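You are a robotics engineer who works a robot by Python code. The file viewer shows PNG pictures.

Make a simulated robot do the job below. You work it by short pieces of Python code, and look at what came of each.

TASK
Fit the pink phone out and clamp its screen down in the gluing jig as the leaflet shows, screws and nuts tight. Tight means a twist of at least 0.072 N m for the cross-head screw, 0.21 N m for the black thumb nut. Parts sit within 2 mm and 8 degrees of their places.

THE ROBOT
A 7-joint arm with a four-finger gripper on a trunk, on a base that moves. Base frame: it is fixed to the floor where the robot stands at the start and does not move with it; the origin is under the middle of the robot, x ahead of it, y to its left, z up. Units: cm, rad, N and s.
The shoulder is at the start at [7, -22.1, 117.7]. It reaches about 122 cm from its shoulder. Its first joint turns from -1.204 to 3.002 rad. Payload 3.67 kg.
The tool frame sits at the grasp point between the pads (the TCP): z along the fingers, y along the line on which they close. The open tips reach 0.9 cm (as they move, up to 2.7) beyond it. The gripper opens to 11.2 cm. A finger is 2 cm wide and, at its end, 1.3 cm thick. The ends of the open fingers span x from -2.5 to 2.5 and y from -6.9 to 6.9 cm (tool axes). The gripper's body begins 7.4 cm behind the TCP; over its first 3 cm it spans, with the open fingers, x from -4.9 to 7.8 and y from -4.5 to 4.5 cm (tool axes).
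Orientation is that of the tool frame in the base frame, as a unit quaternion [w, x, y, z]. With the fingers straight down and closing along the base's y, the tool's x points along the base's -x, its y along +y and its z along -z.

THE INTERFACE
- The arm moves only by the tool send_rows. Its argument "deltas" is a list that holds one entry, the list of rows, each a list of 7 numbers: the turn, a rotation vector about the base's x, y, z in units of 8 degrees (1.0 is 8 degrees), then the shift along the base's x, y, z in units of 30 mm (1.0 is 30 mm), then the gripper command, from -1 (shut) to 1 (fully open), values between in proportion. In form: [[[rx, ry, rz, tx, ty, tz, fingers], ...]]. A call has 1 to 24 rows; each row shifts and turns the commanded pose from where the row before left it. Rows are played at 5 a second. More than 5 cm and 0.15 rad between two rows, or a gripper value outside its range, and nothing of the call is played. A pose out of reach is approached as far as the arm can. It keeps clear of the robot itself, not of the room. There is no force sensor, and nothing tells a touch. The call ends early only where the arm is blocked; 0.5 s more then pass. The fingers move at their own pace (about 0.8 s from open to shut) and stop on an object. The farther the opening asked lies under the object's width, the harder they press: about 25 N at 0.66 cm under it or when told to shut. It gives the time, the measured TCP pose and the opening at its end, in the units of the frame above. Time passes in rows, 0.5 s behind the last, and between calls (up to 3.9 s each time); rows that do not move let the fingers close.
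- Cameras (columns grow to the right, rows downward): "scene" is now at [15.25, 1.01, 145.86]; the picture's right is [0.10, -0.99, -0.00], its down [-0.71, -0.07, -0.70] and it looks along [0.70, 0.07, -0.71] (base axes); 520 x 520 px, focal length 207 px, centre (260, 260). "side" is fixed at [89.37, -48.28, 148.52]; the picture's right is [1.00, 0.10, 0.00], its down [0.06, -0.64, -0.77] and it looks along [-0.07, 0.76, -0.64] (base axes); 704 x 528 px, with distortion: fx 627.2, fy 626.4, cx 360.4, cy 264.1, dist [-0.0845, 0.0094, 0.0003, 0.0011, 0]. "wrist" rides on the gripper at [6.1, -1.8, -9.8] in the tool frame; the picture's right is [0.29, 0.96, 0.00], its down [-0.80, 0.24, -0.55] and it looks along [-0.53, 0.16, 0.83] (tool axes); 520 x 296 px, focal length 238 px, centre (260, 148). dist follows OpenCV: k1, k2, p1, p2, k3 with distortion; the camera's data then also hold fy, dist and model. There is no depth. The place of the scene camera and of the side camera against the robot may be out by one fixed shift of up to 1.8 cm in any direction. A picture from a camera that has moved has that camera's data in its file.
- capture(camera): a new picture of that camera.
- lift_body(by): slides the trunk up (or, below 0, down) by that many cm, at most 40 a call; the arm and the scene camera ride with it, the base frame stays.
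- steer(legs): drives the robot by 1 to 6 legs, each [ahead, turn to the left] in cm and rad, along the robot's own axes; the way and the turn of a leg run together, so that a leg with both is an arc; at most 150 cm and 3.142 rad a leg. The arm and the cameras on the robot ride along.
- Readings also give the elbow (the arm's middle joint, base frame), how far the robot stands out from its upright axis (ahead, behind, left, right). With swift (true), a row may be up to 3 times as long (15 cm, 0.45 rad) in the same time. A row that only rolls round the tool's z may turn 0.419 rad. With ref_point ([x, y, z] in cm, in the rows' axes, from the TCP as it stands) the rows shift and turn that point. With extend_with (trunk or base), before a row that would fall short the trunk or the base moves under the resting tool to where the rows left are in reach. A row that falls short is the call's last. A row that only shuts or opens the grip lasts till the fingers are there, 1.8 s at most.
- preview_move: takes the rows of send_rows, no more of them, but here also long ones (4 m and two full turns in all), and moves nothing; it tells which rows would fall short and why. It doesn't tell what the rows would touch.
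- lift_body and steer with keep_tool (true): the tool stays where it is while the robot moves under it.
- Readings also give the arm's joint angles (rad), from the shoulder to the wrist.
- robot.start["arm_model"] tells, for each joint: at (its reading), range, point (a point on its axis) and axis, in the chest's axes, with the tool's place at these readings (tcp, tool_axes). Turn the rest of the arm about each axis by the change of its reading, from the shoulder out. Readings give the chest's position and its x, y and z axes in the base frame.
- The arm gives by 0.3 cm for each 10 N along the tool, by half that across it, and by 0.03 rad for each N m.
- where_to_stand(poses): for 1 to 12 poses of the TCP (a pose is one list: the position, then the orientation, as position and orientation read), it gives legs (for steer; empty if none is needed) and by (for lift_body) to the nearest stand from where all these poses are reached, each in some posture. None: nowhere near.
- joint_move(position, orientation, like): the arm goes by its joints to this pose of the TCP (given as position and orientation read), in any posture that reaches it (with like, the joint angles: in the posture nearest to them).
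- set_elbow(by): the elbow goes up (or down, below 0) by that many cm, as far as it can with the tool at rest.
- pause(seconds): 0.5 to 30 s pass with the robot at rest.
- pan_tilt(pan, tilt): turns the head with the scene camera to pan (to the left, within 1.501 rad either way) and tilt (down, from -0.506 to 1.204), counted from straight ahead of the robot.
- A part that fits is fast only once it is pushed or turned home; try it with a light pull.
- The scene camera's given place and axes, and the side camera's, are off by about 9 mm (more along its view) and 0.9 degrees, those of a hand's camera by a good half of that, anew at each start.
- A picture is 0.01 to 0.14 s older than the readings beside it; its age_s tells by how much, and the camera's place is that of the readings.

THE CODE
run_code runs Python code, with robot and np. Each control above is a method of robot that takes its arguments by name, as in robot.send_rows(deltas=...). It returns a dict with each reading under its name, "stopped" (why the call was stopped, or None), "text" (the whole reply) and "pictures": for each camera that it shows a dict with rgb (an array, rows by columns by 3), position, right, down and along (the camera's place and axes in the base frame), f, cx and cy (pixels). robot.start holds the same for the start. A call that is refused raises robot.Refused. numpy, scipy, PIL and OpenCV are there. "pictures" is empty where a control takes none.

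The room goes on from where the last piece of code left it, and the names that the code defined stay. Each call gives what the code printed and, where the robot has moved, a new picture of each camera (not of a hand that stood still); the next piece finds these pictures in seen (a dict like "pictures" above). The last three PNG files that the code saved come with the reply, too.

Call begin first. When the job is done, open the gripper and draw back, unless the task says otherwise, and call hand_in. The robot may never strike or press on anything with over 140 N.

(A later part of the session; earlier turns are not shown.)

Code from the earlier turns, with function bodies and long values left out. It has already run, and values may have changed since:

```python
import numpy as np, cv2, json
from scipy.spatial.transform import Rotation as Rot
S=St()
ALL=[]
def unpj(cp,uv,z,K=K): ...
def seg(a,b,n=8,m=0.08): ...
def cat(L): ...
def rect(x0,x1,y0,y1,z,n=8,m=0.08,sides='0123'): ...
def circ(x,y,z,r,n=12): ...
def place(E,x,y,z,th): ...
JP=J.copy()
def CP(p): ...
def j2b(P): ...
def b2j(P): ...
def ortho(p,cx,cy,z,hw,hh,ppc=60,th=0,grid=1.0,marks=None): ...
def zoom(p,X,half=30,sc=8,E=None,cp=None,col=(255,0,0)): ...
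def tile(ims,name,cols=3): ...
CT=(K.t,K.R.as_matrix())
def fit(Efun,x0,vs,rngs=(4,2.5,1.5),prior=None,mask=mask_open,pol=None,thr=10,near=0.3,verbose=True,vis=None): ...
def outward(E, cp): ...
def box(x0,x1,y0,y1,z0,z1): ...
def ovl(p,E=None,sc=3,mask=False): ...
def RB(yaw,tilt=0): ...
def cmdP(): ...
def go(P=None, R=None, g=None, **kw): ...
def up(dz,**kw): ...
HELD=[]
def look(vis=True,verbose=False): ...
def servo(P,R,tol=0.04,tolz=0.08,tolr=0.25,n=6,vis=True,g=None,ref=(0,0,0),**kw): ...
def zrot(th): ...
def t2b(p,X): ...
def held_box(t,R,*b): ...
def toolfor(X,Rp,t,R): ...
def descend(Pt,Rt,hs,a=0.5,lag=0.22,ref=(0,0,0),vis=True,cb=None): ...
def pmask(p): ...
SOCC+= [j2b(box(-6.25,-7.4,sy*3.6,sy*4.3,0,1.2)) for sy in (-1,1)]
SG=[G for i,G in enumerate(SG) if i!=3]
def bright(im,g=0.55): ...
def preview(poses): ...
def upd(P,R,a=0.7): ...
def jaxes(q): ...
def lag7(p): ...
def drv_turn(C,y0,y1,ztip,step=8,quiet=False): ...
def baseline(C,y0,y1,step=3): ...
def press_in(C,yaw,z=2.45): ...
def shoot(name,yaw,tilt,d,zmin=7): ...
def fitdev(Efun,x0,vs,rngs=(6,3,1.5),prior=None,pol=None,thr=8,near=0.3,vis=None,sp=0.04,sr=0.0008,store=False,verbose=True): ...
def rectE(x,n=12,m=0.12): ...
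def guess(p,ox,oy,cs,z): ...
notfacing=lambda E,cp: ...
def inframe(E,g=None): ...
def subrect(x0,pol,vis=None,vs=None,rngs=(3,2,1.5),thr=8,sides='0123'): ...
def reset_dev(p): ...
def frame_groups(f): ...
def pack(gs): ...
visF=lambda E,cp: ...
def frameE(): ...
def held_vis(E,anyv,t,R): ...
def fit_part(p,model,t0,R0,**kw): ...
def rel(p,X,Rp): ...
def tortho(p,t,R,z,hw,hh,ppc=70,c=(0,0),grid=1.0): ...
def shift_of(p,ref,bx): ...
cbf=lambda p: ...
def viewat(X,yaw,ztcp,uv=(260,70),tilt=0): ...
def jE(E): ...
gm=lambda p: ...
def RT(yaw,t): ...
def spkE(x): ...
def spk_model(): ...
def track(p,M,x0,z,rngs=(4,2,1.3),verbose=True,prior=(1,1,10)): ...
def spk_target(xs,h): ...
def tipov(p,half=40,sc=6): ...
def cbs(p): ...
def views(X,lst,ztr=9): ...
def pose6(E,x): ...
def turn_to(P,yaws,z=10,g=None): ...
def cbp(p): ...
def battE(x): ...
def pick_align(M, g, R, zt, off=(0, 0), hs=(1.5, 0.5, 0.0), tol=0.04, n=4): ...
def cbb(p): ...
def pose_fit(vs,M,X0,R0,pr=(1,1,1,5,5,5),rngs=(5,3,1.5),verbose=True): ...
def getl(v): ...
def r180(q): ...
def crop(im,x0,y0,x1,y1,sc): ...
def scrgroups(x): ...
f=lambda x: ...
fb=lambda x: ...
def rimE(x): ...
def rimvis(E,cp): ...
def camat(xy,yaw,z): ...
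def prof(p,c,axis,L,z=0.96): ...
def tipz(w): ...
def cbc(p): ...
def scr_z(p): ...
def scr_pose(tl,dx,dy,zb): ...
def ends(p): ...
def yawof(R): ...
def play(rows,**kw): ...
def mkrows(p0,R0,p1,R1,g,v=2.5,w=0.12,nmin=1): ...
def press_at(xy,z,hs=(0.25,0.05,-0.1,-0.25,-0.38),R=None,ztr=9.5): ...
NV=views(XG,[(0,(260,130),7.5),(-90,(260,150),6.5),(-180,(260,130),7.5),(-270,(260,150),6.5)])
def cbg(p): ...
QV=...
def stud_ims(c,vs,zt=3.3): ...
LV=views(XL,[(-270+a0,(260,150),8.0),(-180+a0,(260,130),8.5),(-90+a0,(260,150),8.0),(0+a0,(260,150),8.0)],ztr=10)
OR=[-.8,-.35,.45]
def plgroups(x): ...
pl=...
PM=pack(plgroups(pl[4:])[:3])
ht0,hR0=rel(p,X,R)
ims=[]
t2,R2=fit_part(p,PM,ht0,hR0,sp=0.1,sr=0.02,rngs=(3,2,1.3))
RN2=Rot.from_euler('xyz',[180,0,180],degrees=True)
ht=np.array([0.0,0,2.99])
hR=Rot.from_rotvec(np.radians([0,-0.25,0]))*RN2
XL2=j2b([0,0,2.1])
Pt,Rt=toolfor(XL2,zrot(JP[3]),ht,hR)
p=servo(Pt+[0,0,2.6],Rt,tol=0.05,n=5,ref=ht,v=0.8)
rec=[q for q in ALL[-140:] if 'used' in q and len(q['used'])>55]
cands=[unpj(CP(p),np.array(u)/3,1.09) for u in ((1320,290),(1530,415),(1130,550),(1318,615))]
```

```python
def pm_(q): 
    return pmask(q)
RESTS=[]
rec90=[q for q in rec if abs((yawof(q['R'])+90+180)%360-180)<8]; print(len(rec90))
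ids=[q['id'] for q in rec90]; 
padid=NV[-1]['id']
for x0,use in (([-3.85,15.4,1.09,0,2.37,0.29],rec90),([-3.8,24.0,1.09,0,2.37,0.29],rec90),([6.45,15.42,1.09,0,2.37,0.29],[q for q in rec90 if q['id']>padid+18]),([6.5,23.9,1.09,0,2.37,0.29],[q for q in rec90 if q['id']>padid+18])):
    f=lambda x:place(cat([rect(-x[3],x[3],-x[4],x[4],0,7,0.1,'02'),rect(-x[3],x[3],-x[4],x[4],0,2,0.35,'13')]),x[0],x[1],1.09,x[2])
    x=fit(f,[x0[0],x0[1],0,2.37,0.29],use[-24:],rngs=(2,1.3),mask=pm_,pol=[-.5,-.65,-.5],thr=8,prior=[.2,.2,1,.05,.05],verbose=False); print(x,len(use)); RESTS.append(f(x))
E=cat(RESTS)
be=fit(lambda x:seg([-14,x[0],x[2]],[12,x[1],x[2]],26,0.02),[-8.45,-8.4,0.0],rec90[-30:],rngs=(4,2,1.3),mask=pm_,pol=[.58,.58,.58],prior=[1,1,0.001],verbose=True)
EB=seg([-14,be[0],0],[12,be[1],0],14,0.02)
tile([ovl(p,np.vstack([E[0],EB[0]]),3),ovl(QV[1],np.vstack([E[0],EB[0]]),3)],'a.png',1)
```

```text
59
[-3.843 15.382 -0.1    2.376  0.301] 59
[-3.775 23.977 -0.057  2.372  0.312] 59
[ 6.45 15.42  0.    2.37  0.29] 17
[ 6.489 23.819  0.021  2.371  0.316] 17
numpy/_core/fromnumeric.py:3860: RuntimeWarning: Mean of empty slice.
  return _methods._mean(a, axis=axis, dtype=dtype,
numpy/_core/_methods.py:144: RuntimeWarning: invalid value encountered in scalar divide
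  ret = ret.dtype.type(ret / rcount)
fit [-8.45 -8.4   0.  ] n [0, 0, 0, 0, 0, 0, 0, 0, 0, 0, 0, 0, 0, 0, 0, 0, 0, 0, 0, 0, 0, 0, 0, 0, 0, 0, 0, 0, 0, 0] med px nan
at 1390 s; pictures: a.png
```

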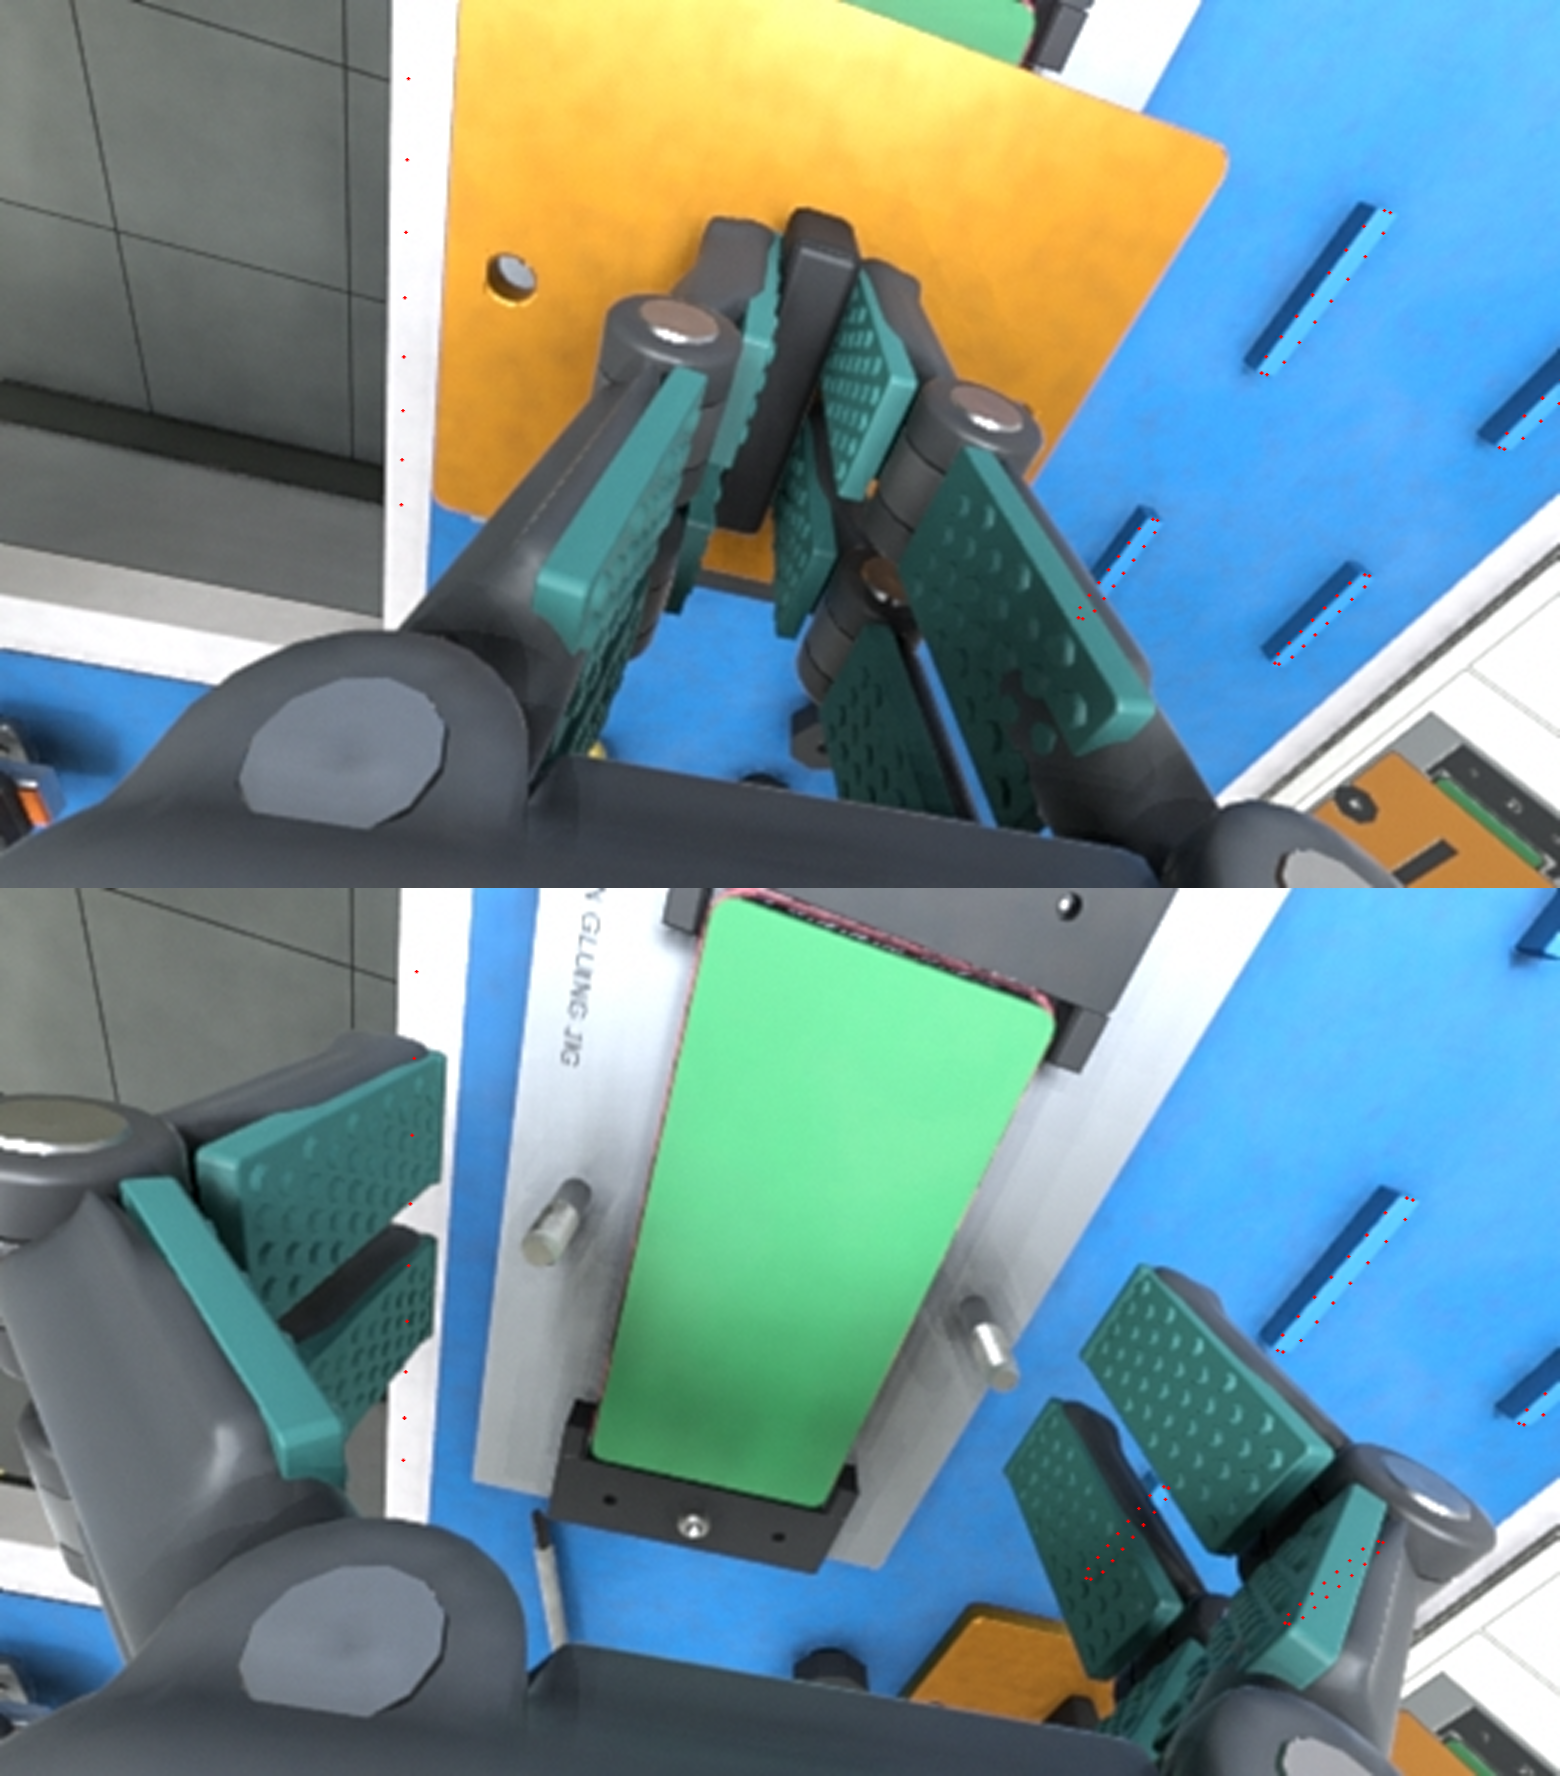

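```python
be=fit(lambda x:seg([-14,x[0],0],[12,x[1],0],26,0.02),[-9.0,-9.0],rec90[-30:],rngs=(4,2,1.3),mask=pm_,pol=[-.58,-.58,-.58],prior=[1,1],verbose=True)
EB=seg([-14,be[0],0],[12,be[1],0],14,0.02); E=cat([RESTS[0],RESTS[1],RESTS[3]])
SG.append(dict(X=E[0],T=E[1],pol=np.tile([-.5,-.65,-.5],(len(E[0]),1)),rule='any',occ=True,w=0.6))
SG.append(dict(X=EB[0],T=EB[1],pol=np.tile([-.58,-.58,-.58],(len(EB[0]),1)),rule='any',occ=True,w=0.7))
p=servo(Pt+[0,0,2.15],Rt,tol=0.03,tolz=0.06,tolr=0.2,n=8,ref=ht,v=0.6); print(p['dev'],p['med'])
def holes(p): return [b2j(t2b(p,ht+hR.apply([0,s*5.2,-0.8]))) for s in (1,-1)]
print(holes(p))
tile([ovl(p,p['used'],3),bright(zoom(p,ht+hR.apply([0,-5.2,0]),20,12,None,CT),0.7)],'a.png',1)
```

```text
fit [-8.758 -8.914] n [16, 17, 16, 16, 16, 17, 17, 5, 4, 5, 5, 5, 6, 5, 5, 5, 6, 5, 6, 6, 6, 6, 6, 6, 6, 6, 6, 6, 5, 2] med px 0.10
servo 7 no P [-0.333  1.297  8.799] e [0.05  0.128 0.071] er [ 0.215  0.049 -0.307] n 56 grip 1.19
[ 0.016  0.102  0.039 -0.     0.    -0.   ] 0.04639708969069309
[array([0.077, 5.331, 3.541]), array([ 0.021, -5.069,  3.502])]
at 1394 s; pictures: scene, wrist, side, a.png
```

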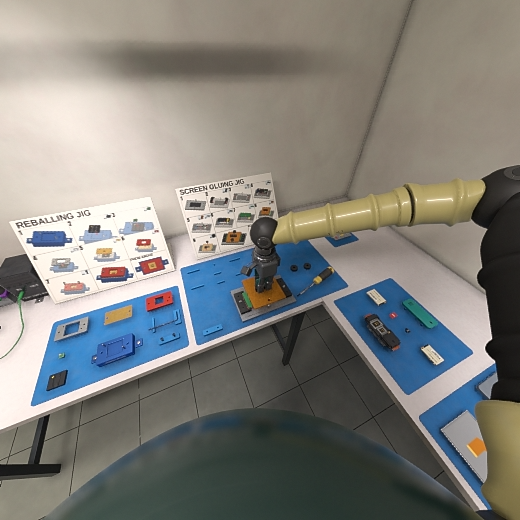

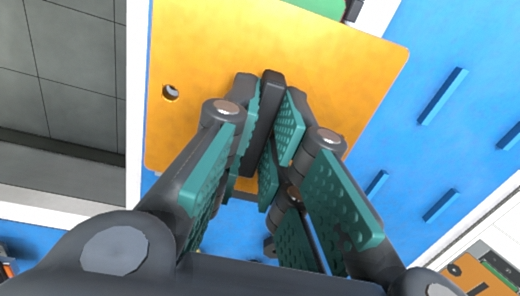

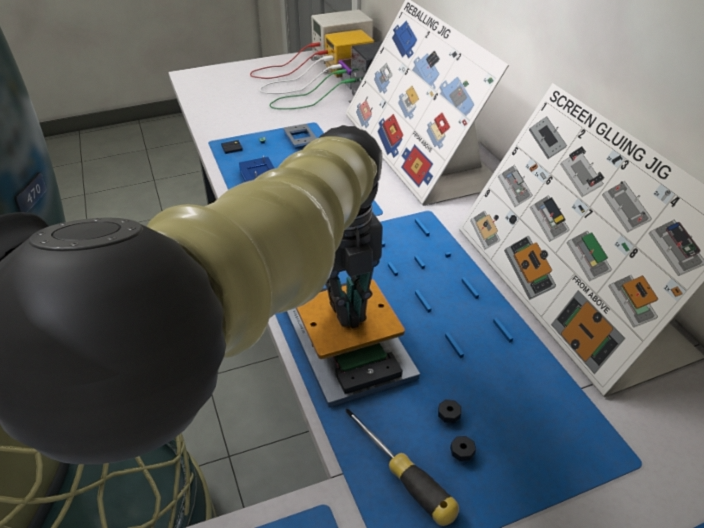

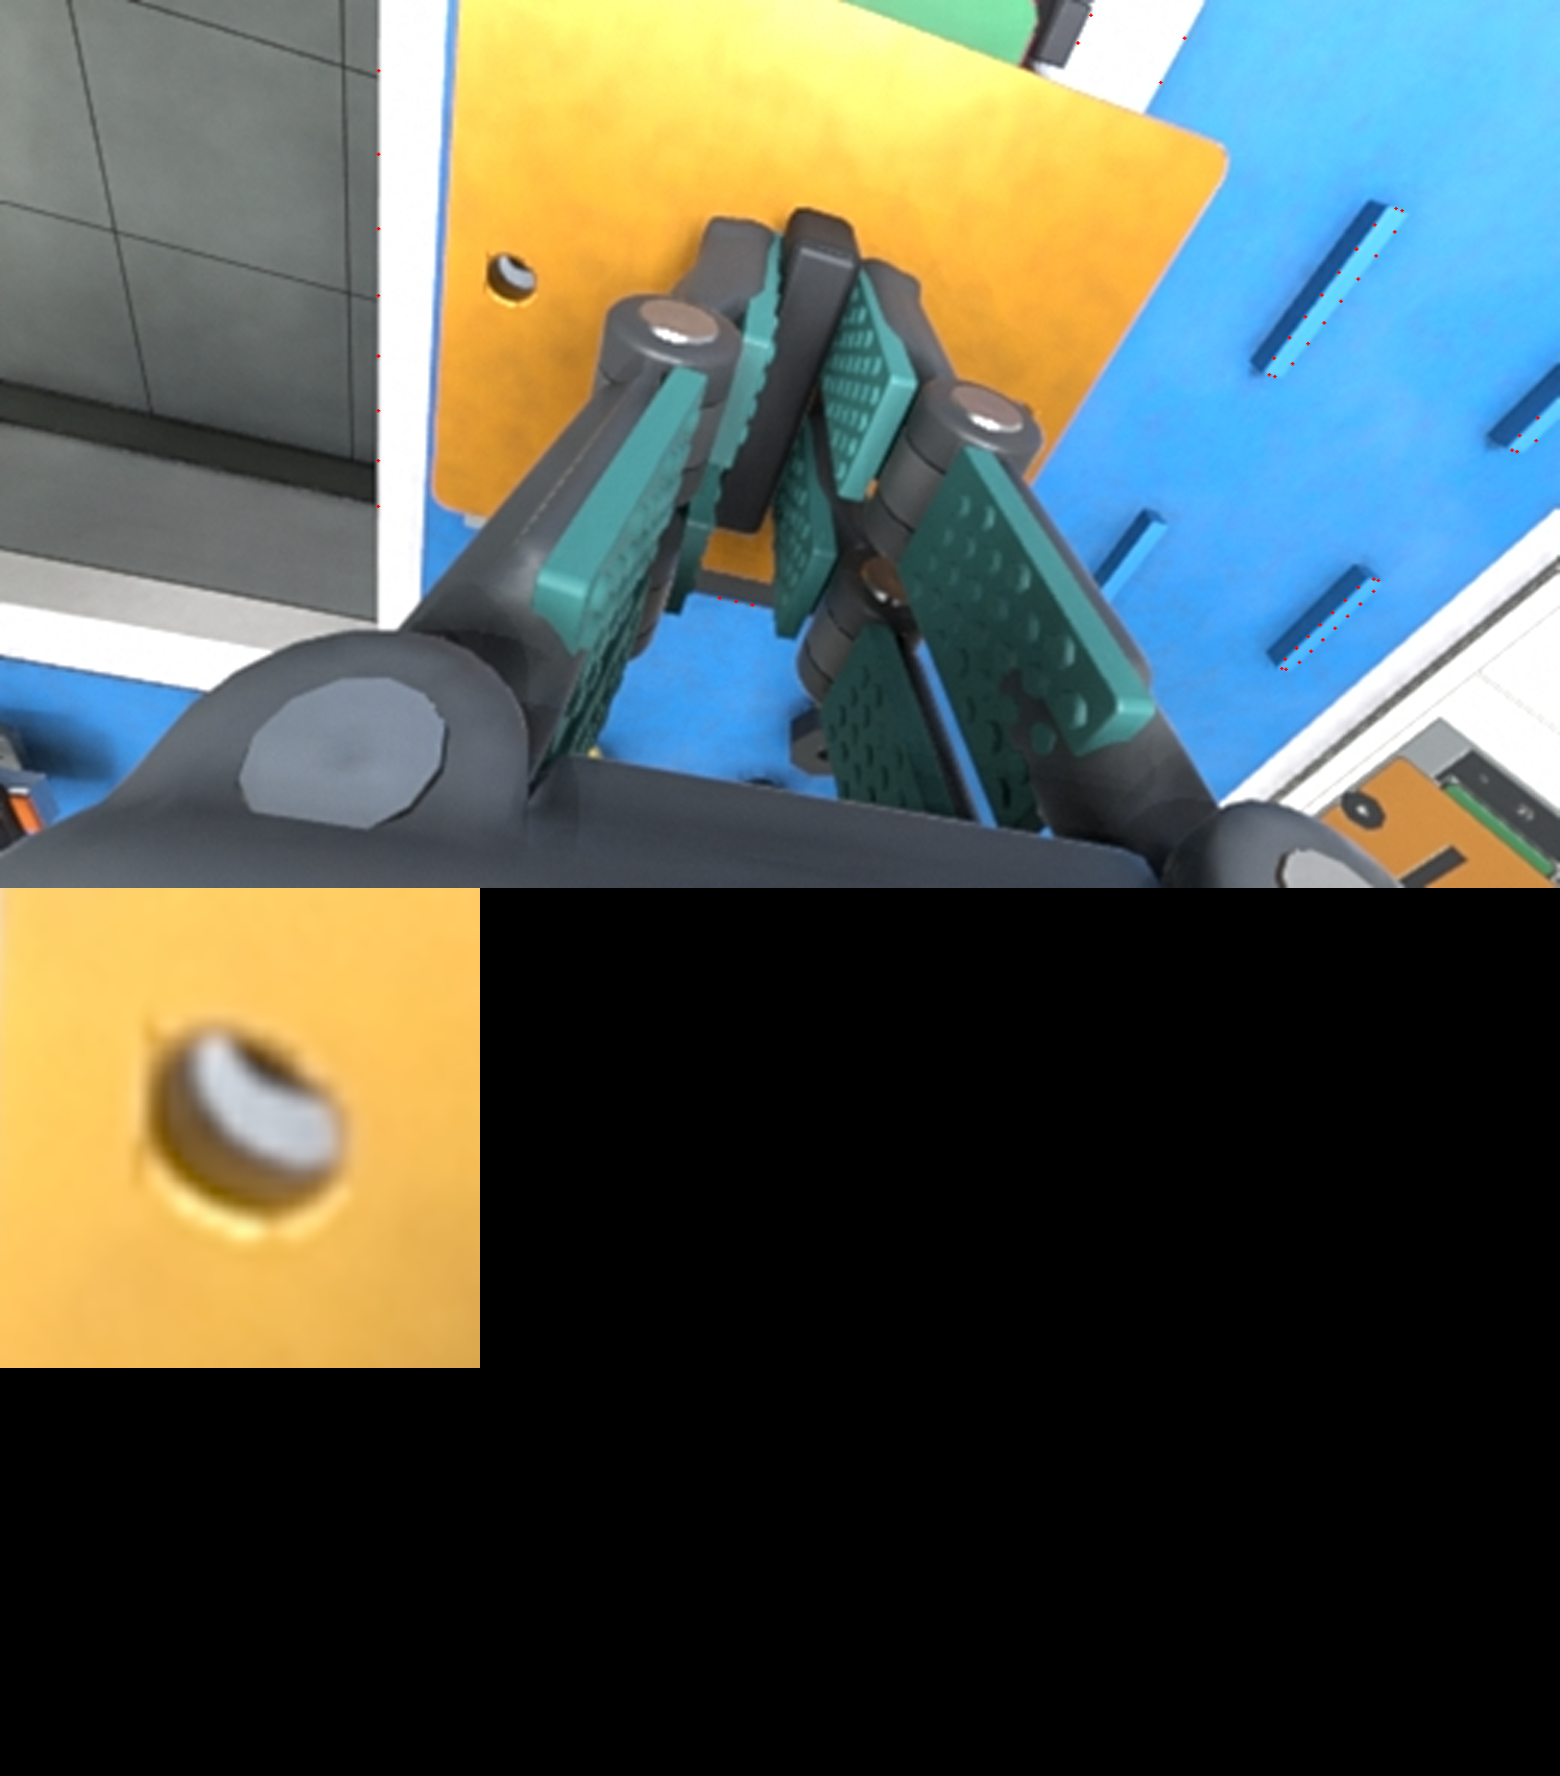

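```python
def servo2(P,R,ref,tol=0.04,tolz=0.08,tolr=0.3,n=8,a=0.4):
    ref=np.array(ref,float)
    for i in range(n):
        go(P,R,v=0.6); p=look(); e=p['P']+p['R'].apply(ref)-P-R.apply(ref); er=np.degrees((p['R']*R.inv()).as_rotvec())
        good=np.linalg.norm(e[:2])<tol and abs(e[2])<tolz and np.abs(er).max()<tolr
        if good or i==n-1: break
        upd(p['P'],p['R'],a if np.linalg.norm(e)<0.2 else 0.8)
    print('servo2',i,good,'e',e,'er',er,'n',len(p['used'])); return p
ims=[]
def cbh(p): print('    holes',holes(p)); ims.append(bright(zoom(p,ht+hR.apply([0,-5.2,0]),20,10,None,CT),0.7))
upd(p['P'],p['R'],0.5)
p=servo2(Pt+[0,0,2.05],Rt,ref=ht,tol=0.045); cbh(p)
p=descend(Pt,Rt,[1.85,1.7,1.5,1.25],ref=ht,a=0.35,lag=0.16,cb=cbh)
tile(ims,'a.png',5)
```

```text
servo2 2 True e [0.013 0.003 0.073] er [0.127 0.072 0.237] n 55
    holes [array([-0.009,  5.205,  3.435]), array([ 0.034, -5.195,  3.412])]
h 1.85 e [-0.042 -0.007 -0.032] er [0.071 0.049 0.155] n 56 g 1.19
    holes [array([-0.057,  5.194,  3.125]), array([-0.029, -5.206,  3.112])]
h 1.70 e [-0.055  0.086 -0.022] er [-0.078  0.028  0.153] n 57 g 1.19
    holes [array([-0.07 ,  5.284,  2.971]), array([-0.042, -5.115,  2.985])]
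h 1.50 e [ 0.015  0.09  -0.103] er [0.002 0.057 0.132] n 57 g 1.19
    holes [array([0.002, 5.29 , 2.697]), array([ 0.025, -5.11 ,  2.697])]
h 1.25 e [-0.046  0.046 -0.104] er [0.034 0.133 0.148] n 56 g 1.19
    holes [array([-0.061,  5.247,  2.449]), array([-0.034, -5.153,  2.443])]
at 1398 s; pictures: scene, wrist, side, a.png
```

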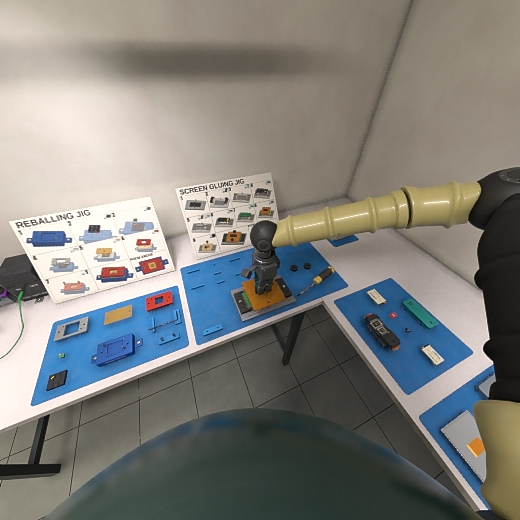

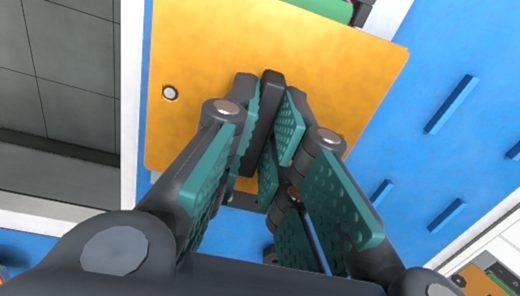

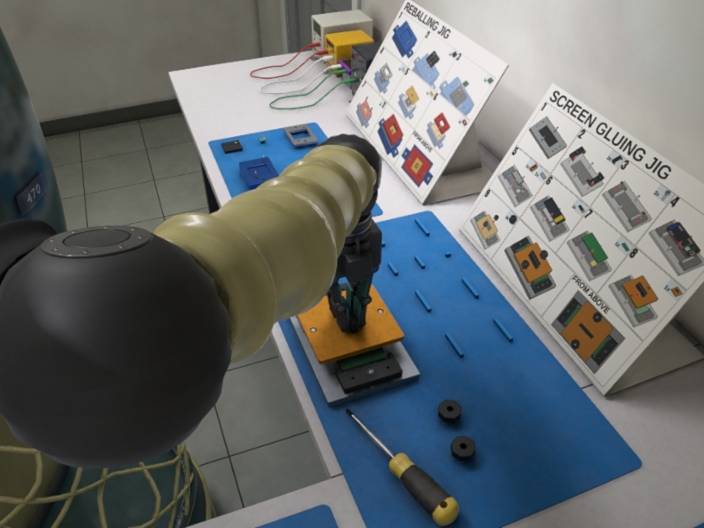

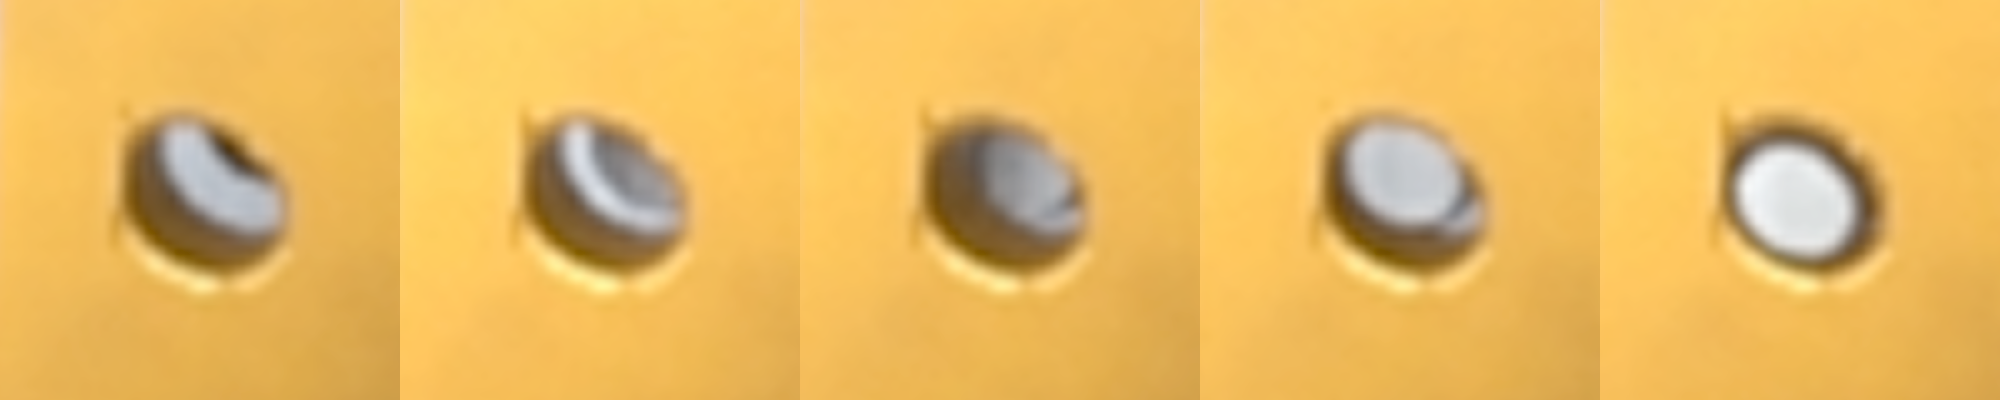

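```python
ims=[]
S.off[2]-=0.06
p=descend(Pt,Rt,[0.9,0.55,0.3,0.15],ref=ht,a=0.35,lag=0.2,cb=cbh)
p=servo2(Pt+[0,0,0.13],Rt,ref=ht,tol=0.04,tolz=0.2,n=5); cbh(p)
p=descend(Pt,Rt,[0.0,-0.1,-0.22,-0.32],ref=ht,a=0.0,lag=0.22,cb=cbh)
tile(ims,'a.png',5)
```

```text
h 0.90 e [-0.058 -0.056  0.013] er [0.068 0.072 0.144] n 54 g 1.19
    holes [array([-0.072,  5.145,  2.219]), array([-0.046, -5.255,  2.207])]
h 0.55 e [ 0.047 -0.052  0.095] er [0.044 0.232 0.135] n 56 g 1.19
    holes [array([0.032, 5.149, 1.949]), array([ 0.056, -5.251,  1.942])]
h 0.30 e [-0.036 -0.057  0.061] er [-0.095 -0.243  0.078] n 56 g 1.19
    holes [array([-0.039,  5.142,  1.653]), array([-0.025, -5.258,  1.67 ])]
h 0.15 e [ 0.014 -0.038  0.072] er [-0.192 -0.221  0.118] n 56 g 1.19
    holes [array([0.007, 5.159, 1.505]), array([ 0.028, -5.241,  1.539])]
servo2 4 False e [-0.025  0.038 -0.01 ] er [0.362 0.152 0.059] n 55
    holes [array([-0.033,  5.243,  1.453]), array([-0.022, -5.157,  1.387])]
h 0.00 e [-0.029  0.061  0.075] er [ 0.291 -0.033  0.041] n 56 g 1.19
    holes [array([-0.033,  5.265,  1.402]), array([-0.025, -5.135,  1.349])]
h -0.10 e [-0.013  0.047  0.159] er [ 0.234 -0.016  0.049] n 56 g 1.19
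    holes [array([-0.018,  5.251,  1.381]), array([-0.009, -5.149,  1.338])]
h -0.22 e [-0.003  0.057  0.255] er [ 0.318 -0.077  0.083] n 56 g 1.19
    holes [array([-0.01 ,  5.261,  1.364]), array([ 0.005, -5.139,  1.306])]
lag
at 1404 s; pictures: scene, wrist, side, a.png
```

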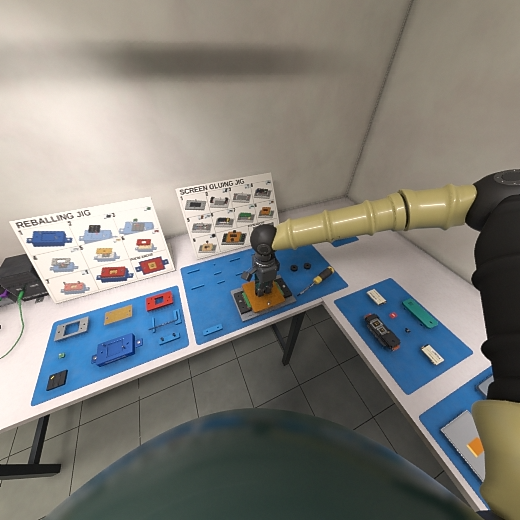

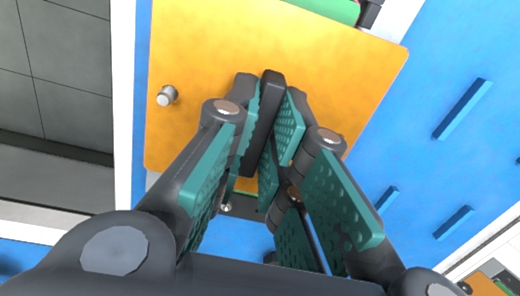

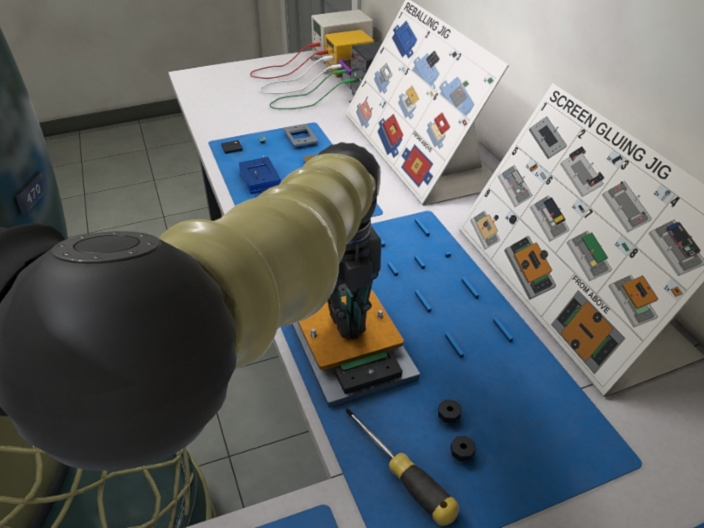

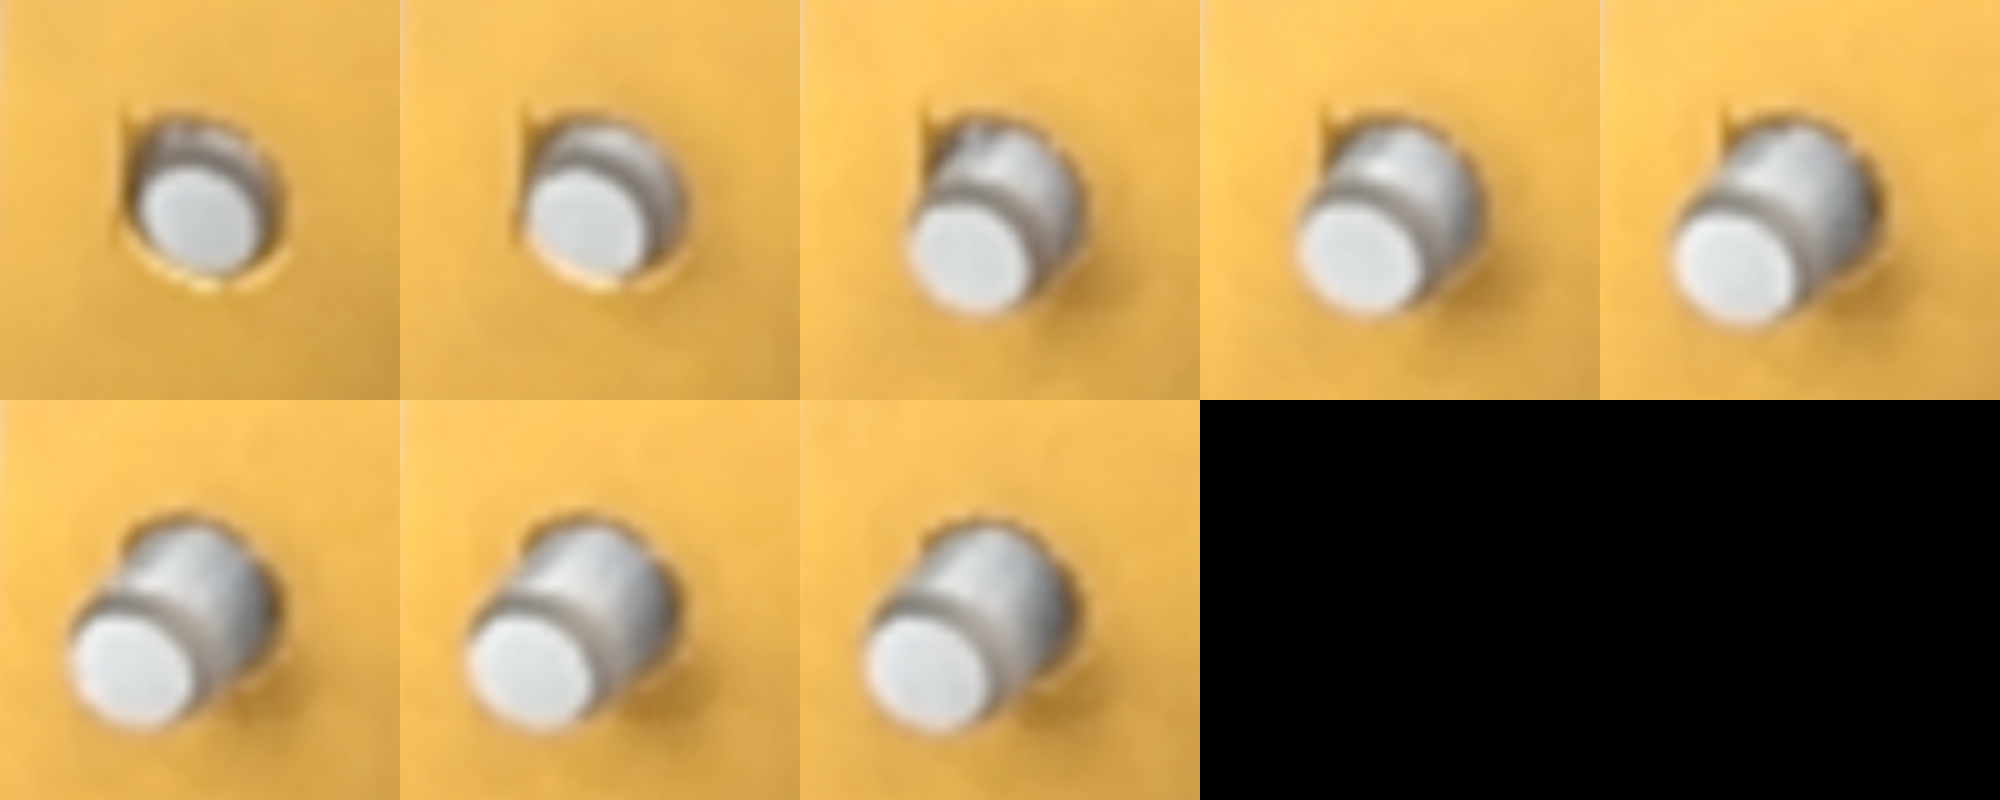

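```python
go(Pt+[0,0,-0.02],Rt,v=0.4); go(g=2.6,hold=3); HELD[:]=[]; up(2.5,v=0.6); go(np.r_[cmdP()[:2],11],v=1.5); go(g=11.2,hold=2)
SOCC.append(j2b(box(-6.05,6.05,-6.45,6.45,1.3,2.12))); SOCC.append(j2b(box(-3,3,-0.62,0.62,2.1,4.2)))
UV_=views(j2b([0,0,2.1]),[(0,(260,150),10),(-90,(260,130),10),(-180,(260,150),10),(-270,(260,130),10)],ztr=10.5)
X,R,r=pose_fit(UV_,pack(plgroups(pl[4:])[:1]),XL2,zrot(JP[3]),rngs=(3,2,1.3)); print('plate',b2j(X),r); PLX,PLR=X,R
tile([ovl(q,q['used'],1.9) for q in UV_],'a.png',2)
XN=np.array([20,7.8,1.7])
NV2=views(XN,[(-270,(260,130),7),(-180,(260,130),6.5),(-90,(260,130),7.5),(0,(260,130),6.5)],ztr=10)
tile([bright(ortho(q,*XN,5,3,96,0,1),0.6) for q in NV2],'b.png',2)
```

```text
[107, 116, 68, 109]
fit [-0.418  1.195  3.638  0.133 -0.122  0.192] n [56, 53, 54, 54] med px 0.13
plate [-0.019  0.014  2.15 ] [ 0.133 -0.122  0.192]
[41, 1, 0, 32]
at 1445 s; pictures: scene, wrist, side, a.png, b.png
```

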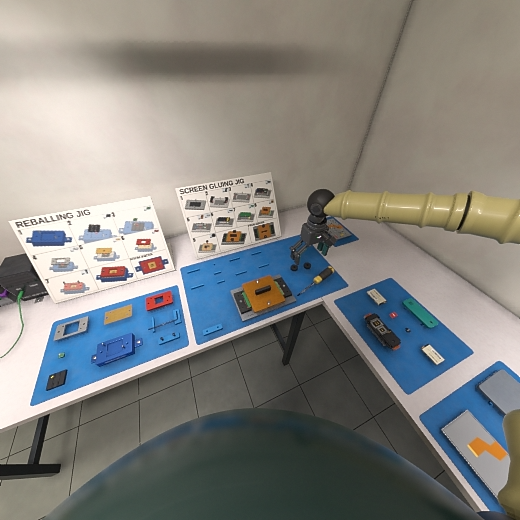

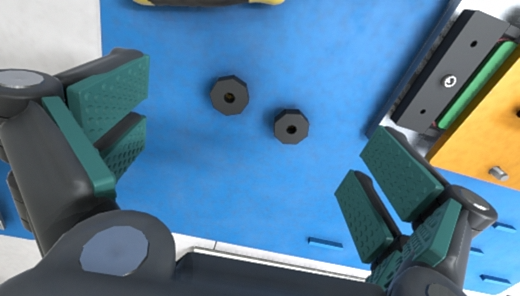

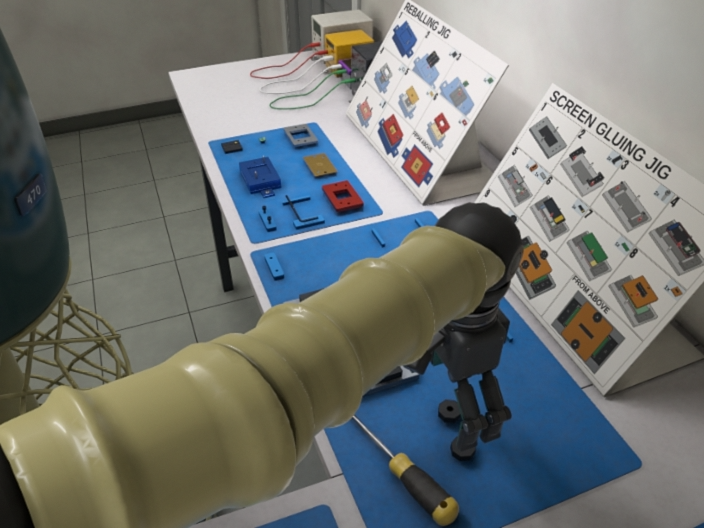

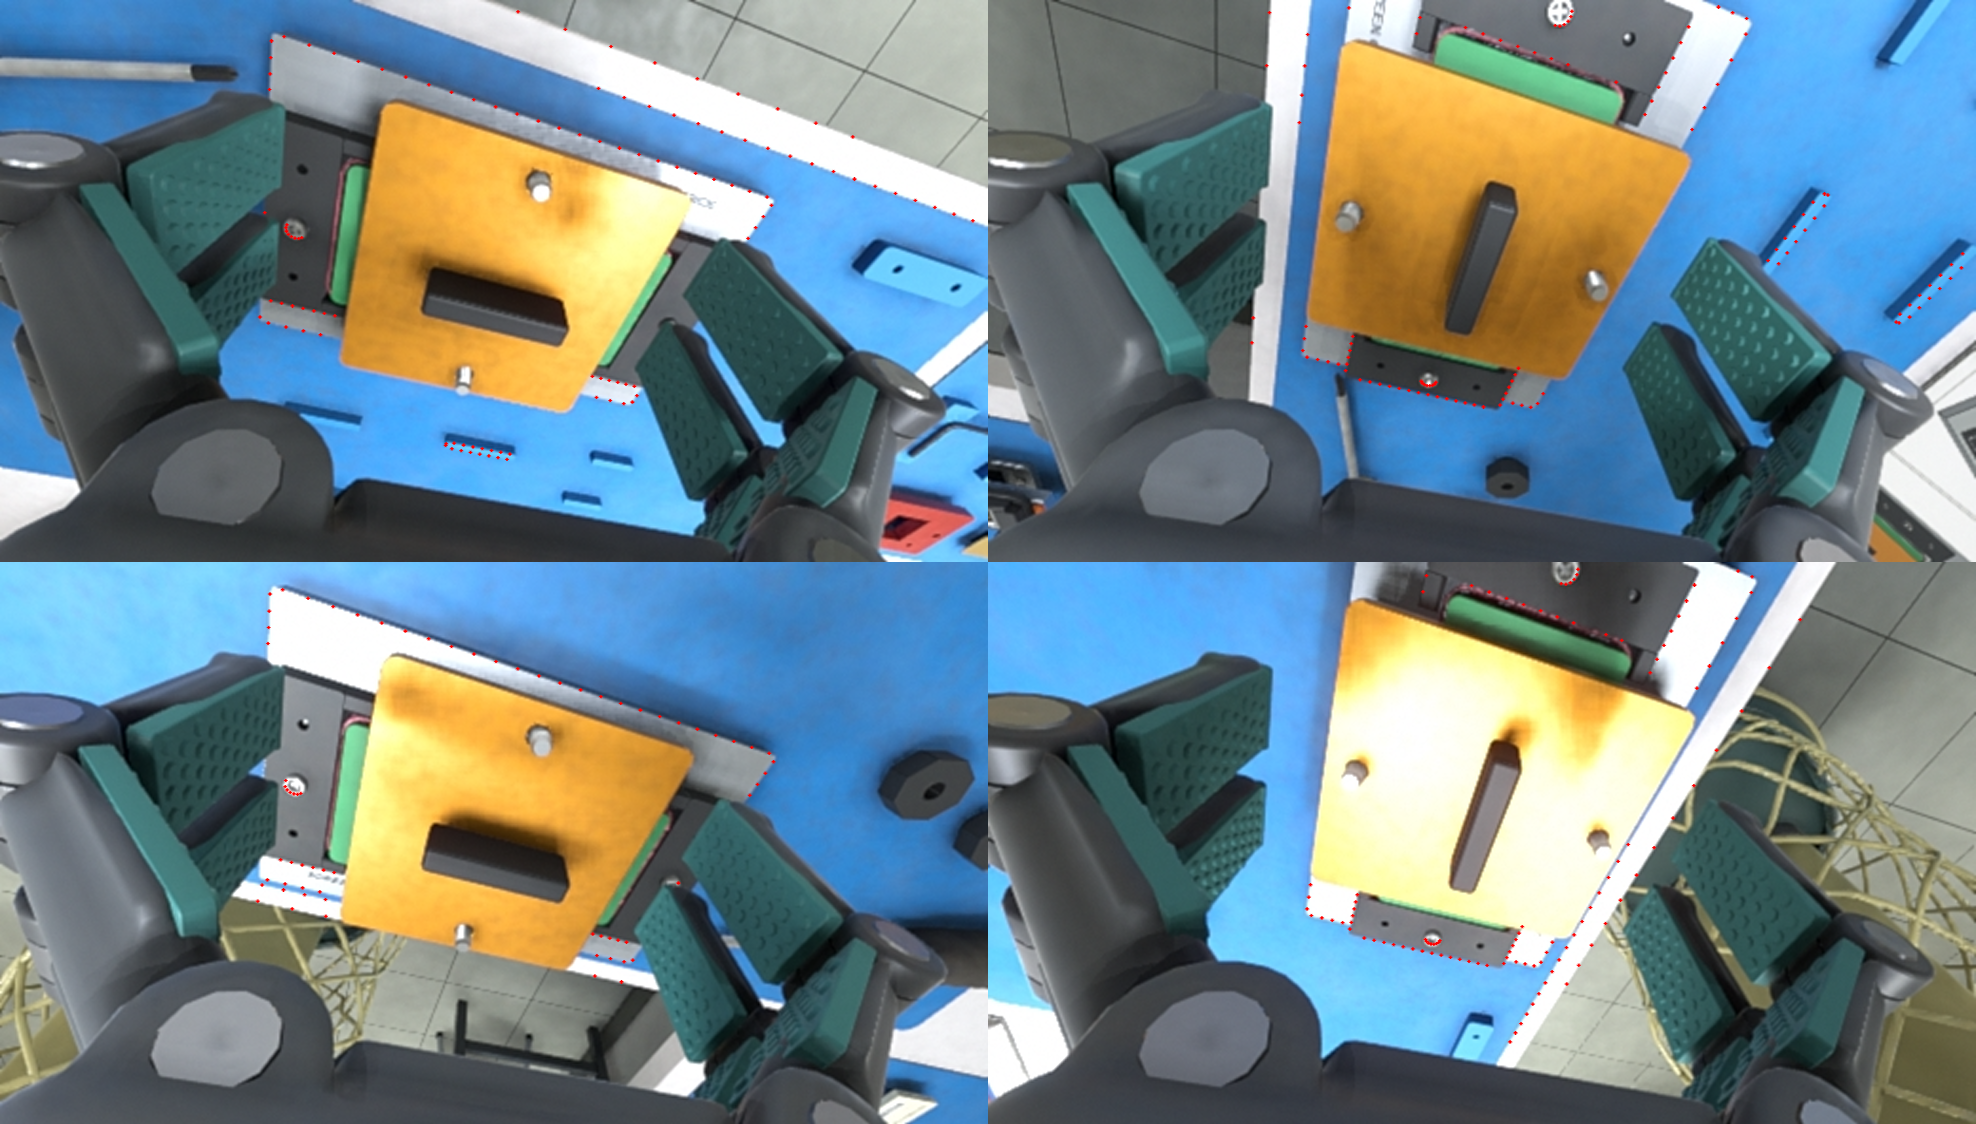

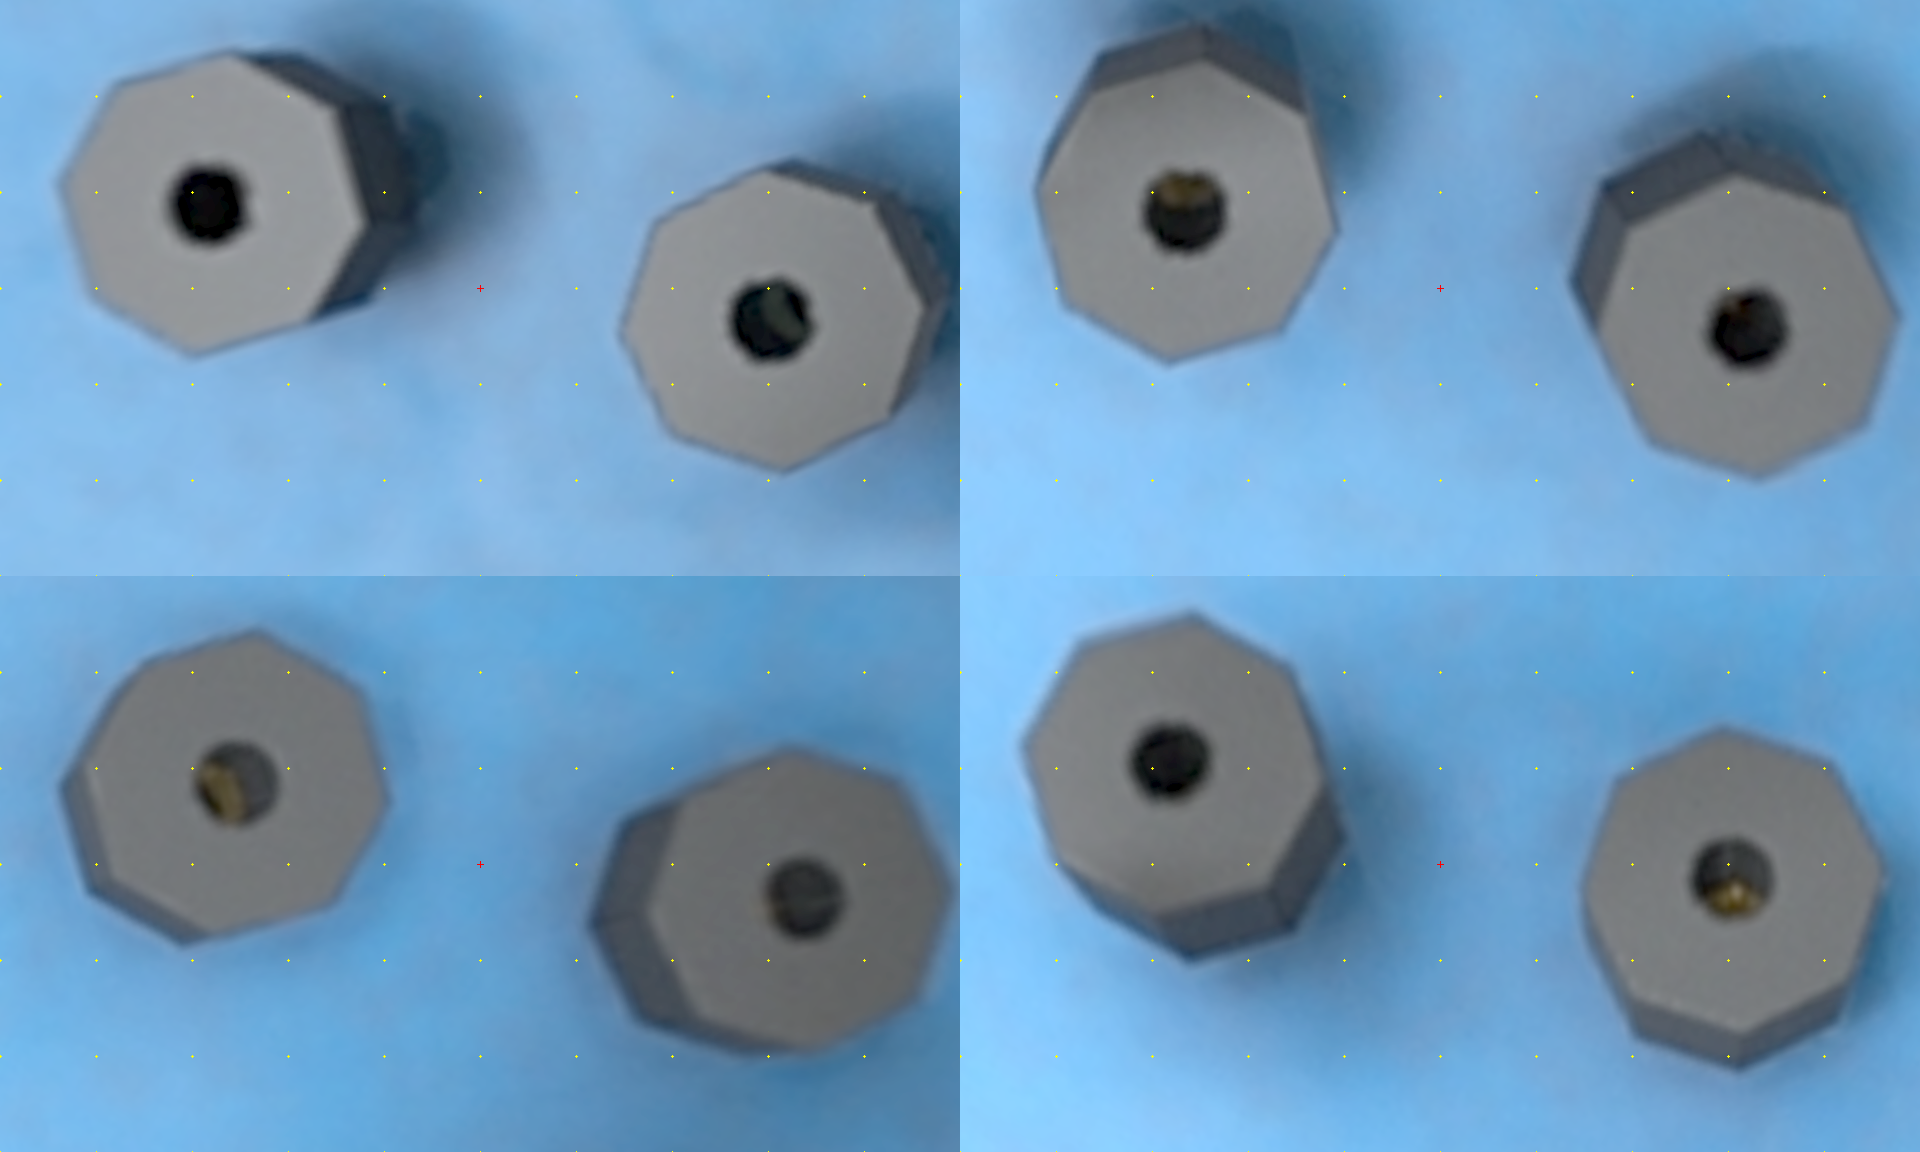

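```python
def octE(Rr,z=0,n=4):
    a=np.radians(45*np.arange(9)); V_=np.c_[Rr*np.cos(a),Rr*np.sin(a),np.full(9,z)]; return cat([seg(V_[i],V_[i+1],n,0.2) for i in range(8)])
def nutgroups(Rr,rh): return [(octE(Rr),[-.1,.4,.9],'away'),(circ(0,0,0,rh,12),[.58,.58,.58],'any')]
NUT=[]
for x0 in ([17.3,8.65,2.0,-8],[23.15,7.45,2.0,5]):
    E_,pol_,anyv_=pack(nutgroups(1.6,0.42))
    x=fitdev(lambda x:place(pack(nutgroups(x[4],x[5]))[0],*x[:4]),[*x0,1.6,0.42],NV2,rngs=(3,2,1.3),pol=pol_,vis=lambda E,cp:anyv_|(outward(E,cp)<0.0),thr=6); NUT.append(x)
NM=pack(nutgroups(np.mean([n[4] for n in NUT]),np.mean([n[5] for n in NUT])))
E=rect(-pl[4],pl[4],-pl[5],pl[5],0,14,0.08); E=(PLR.apply(E[0])+PLX,PLR.apply(E[1]))
SG.append(dict(X=E[0],T=E[1],pol=np.tile(OR,(len(E[0]),1)),rule='any',occ=False,w=0.5))
# the pad now shows right next to the stops' inner edges: drop those points
for k in (1,2):
    J_=b2j(SG[k]['X']); keep=np.abs(J_[:,0])>7.6
    for f_ in ('X','T','pol'):
        if SG[k][f_] is not None: SG[k][f_]=SG[k][f_][keep]
CS=[j2b([0,5.206,3.23]),j2b([0,-5.206,3.23])]; print(CS)
for C in CS: preview([(np.r_[C[:2],11],RB(0)),(np.r_[C[:2],7],RB(42)),(np.r_[C[:2],7],RB(-100)),(np.r_[C[:2],7],RB(-200)),(np.r_[C[:2],7],RB(-280))])
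tile([bright(zoom(q,n[:3],30,8,place(NM[0],*n[:4])[0])) for n in NUT for q in NV2],'a.png',4)
```

```text
fit [17.349  8.668  1.934 -7.107  1.61   0.429] n [32, 28, 28, 28] med px 0.11
fit [23.109  7.479  1.964  4.544  1.605  0.423] n [32, 32, 28, 28] med px 0.07
[array([-0.373,  6.386,  4.717]), array([-0.425, -4.026,  4.717])]
every row is in reach
every row is in reach
at 1445 s; pictures: scene, wrist, side, a.png
```

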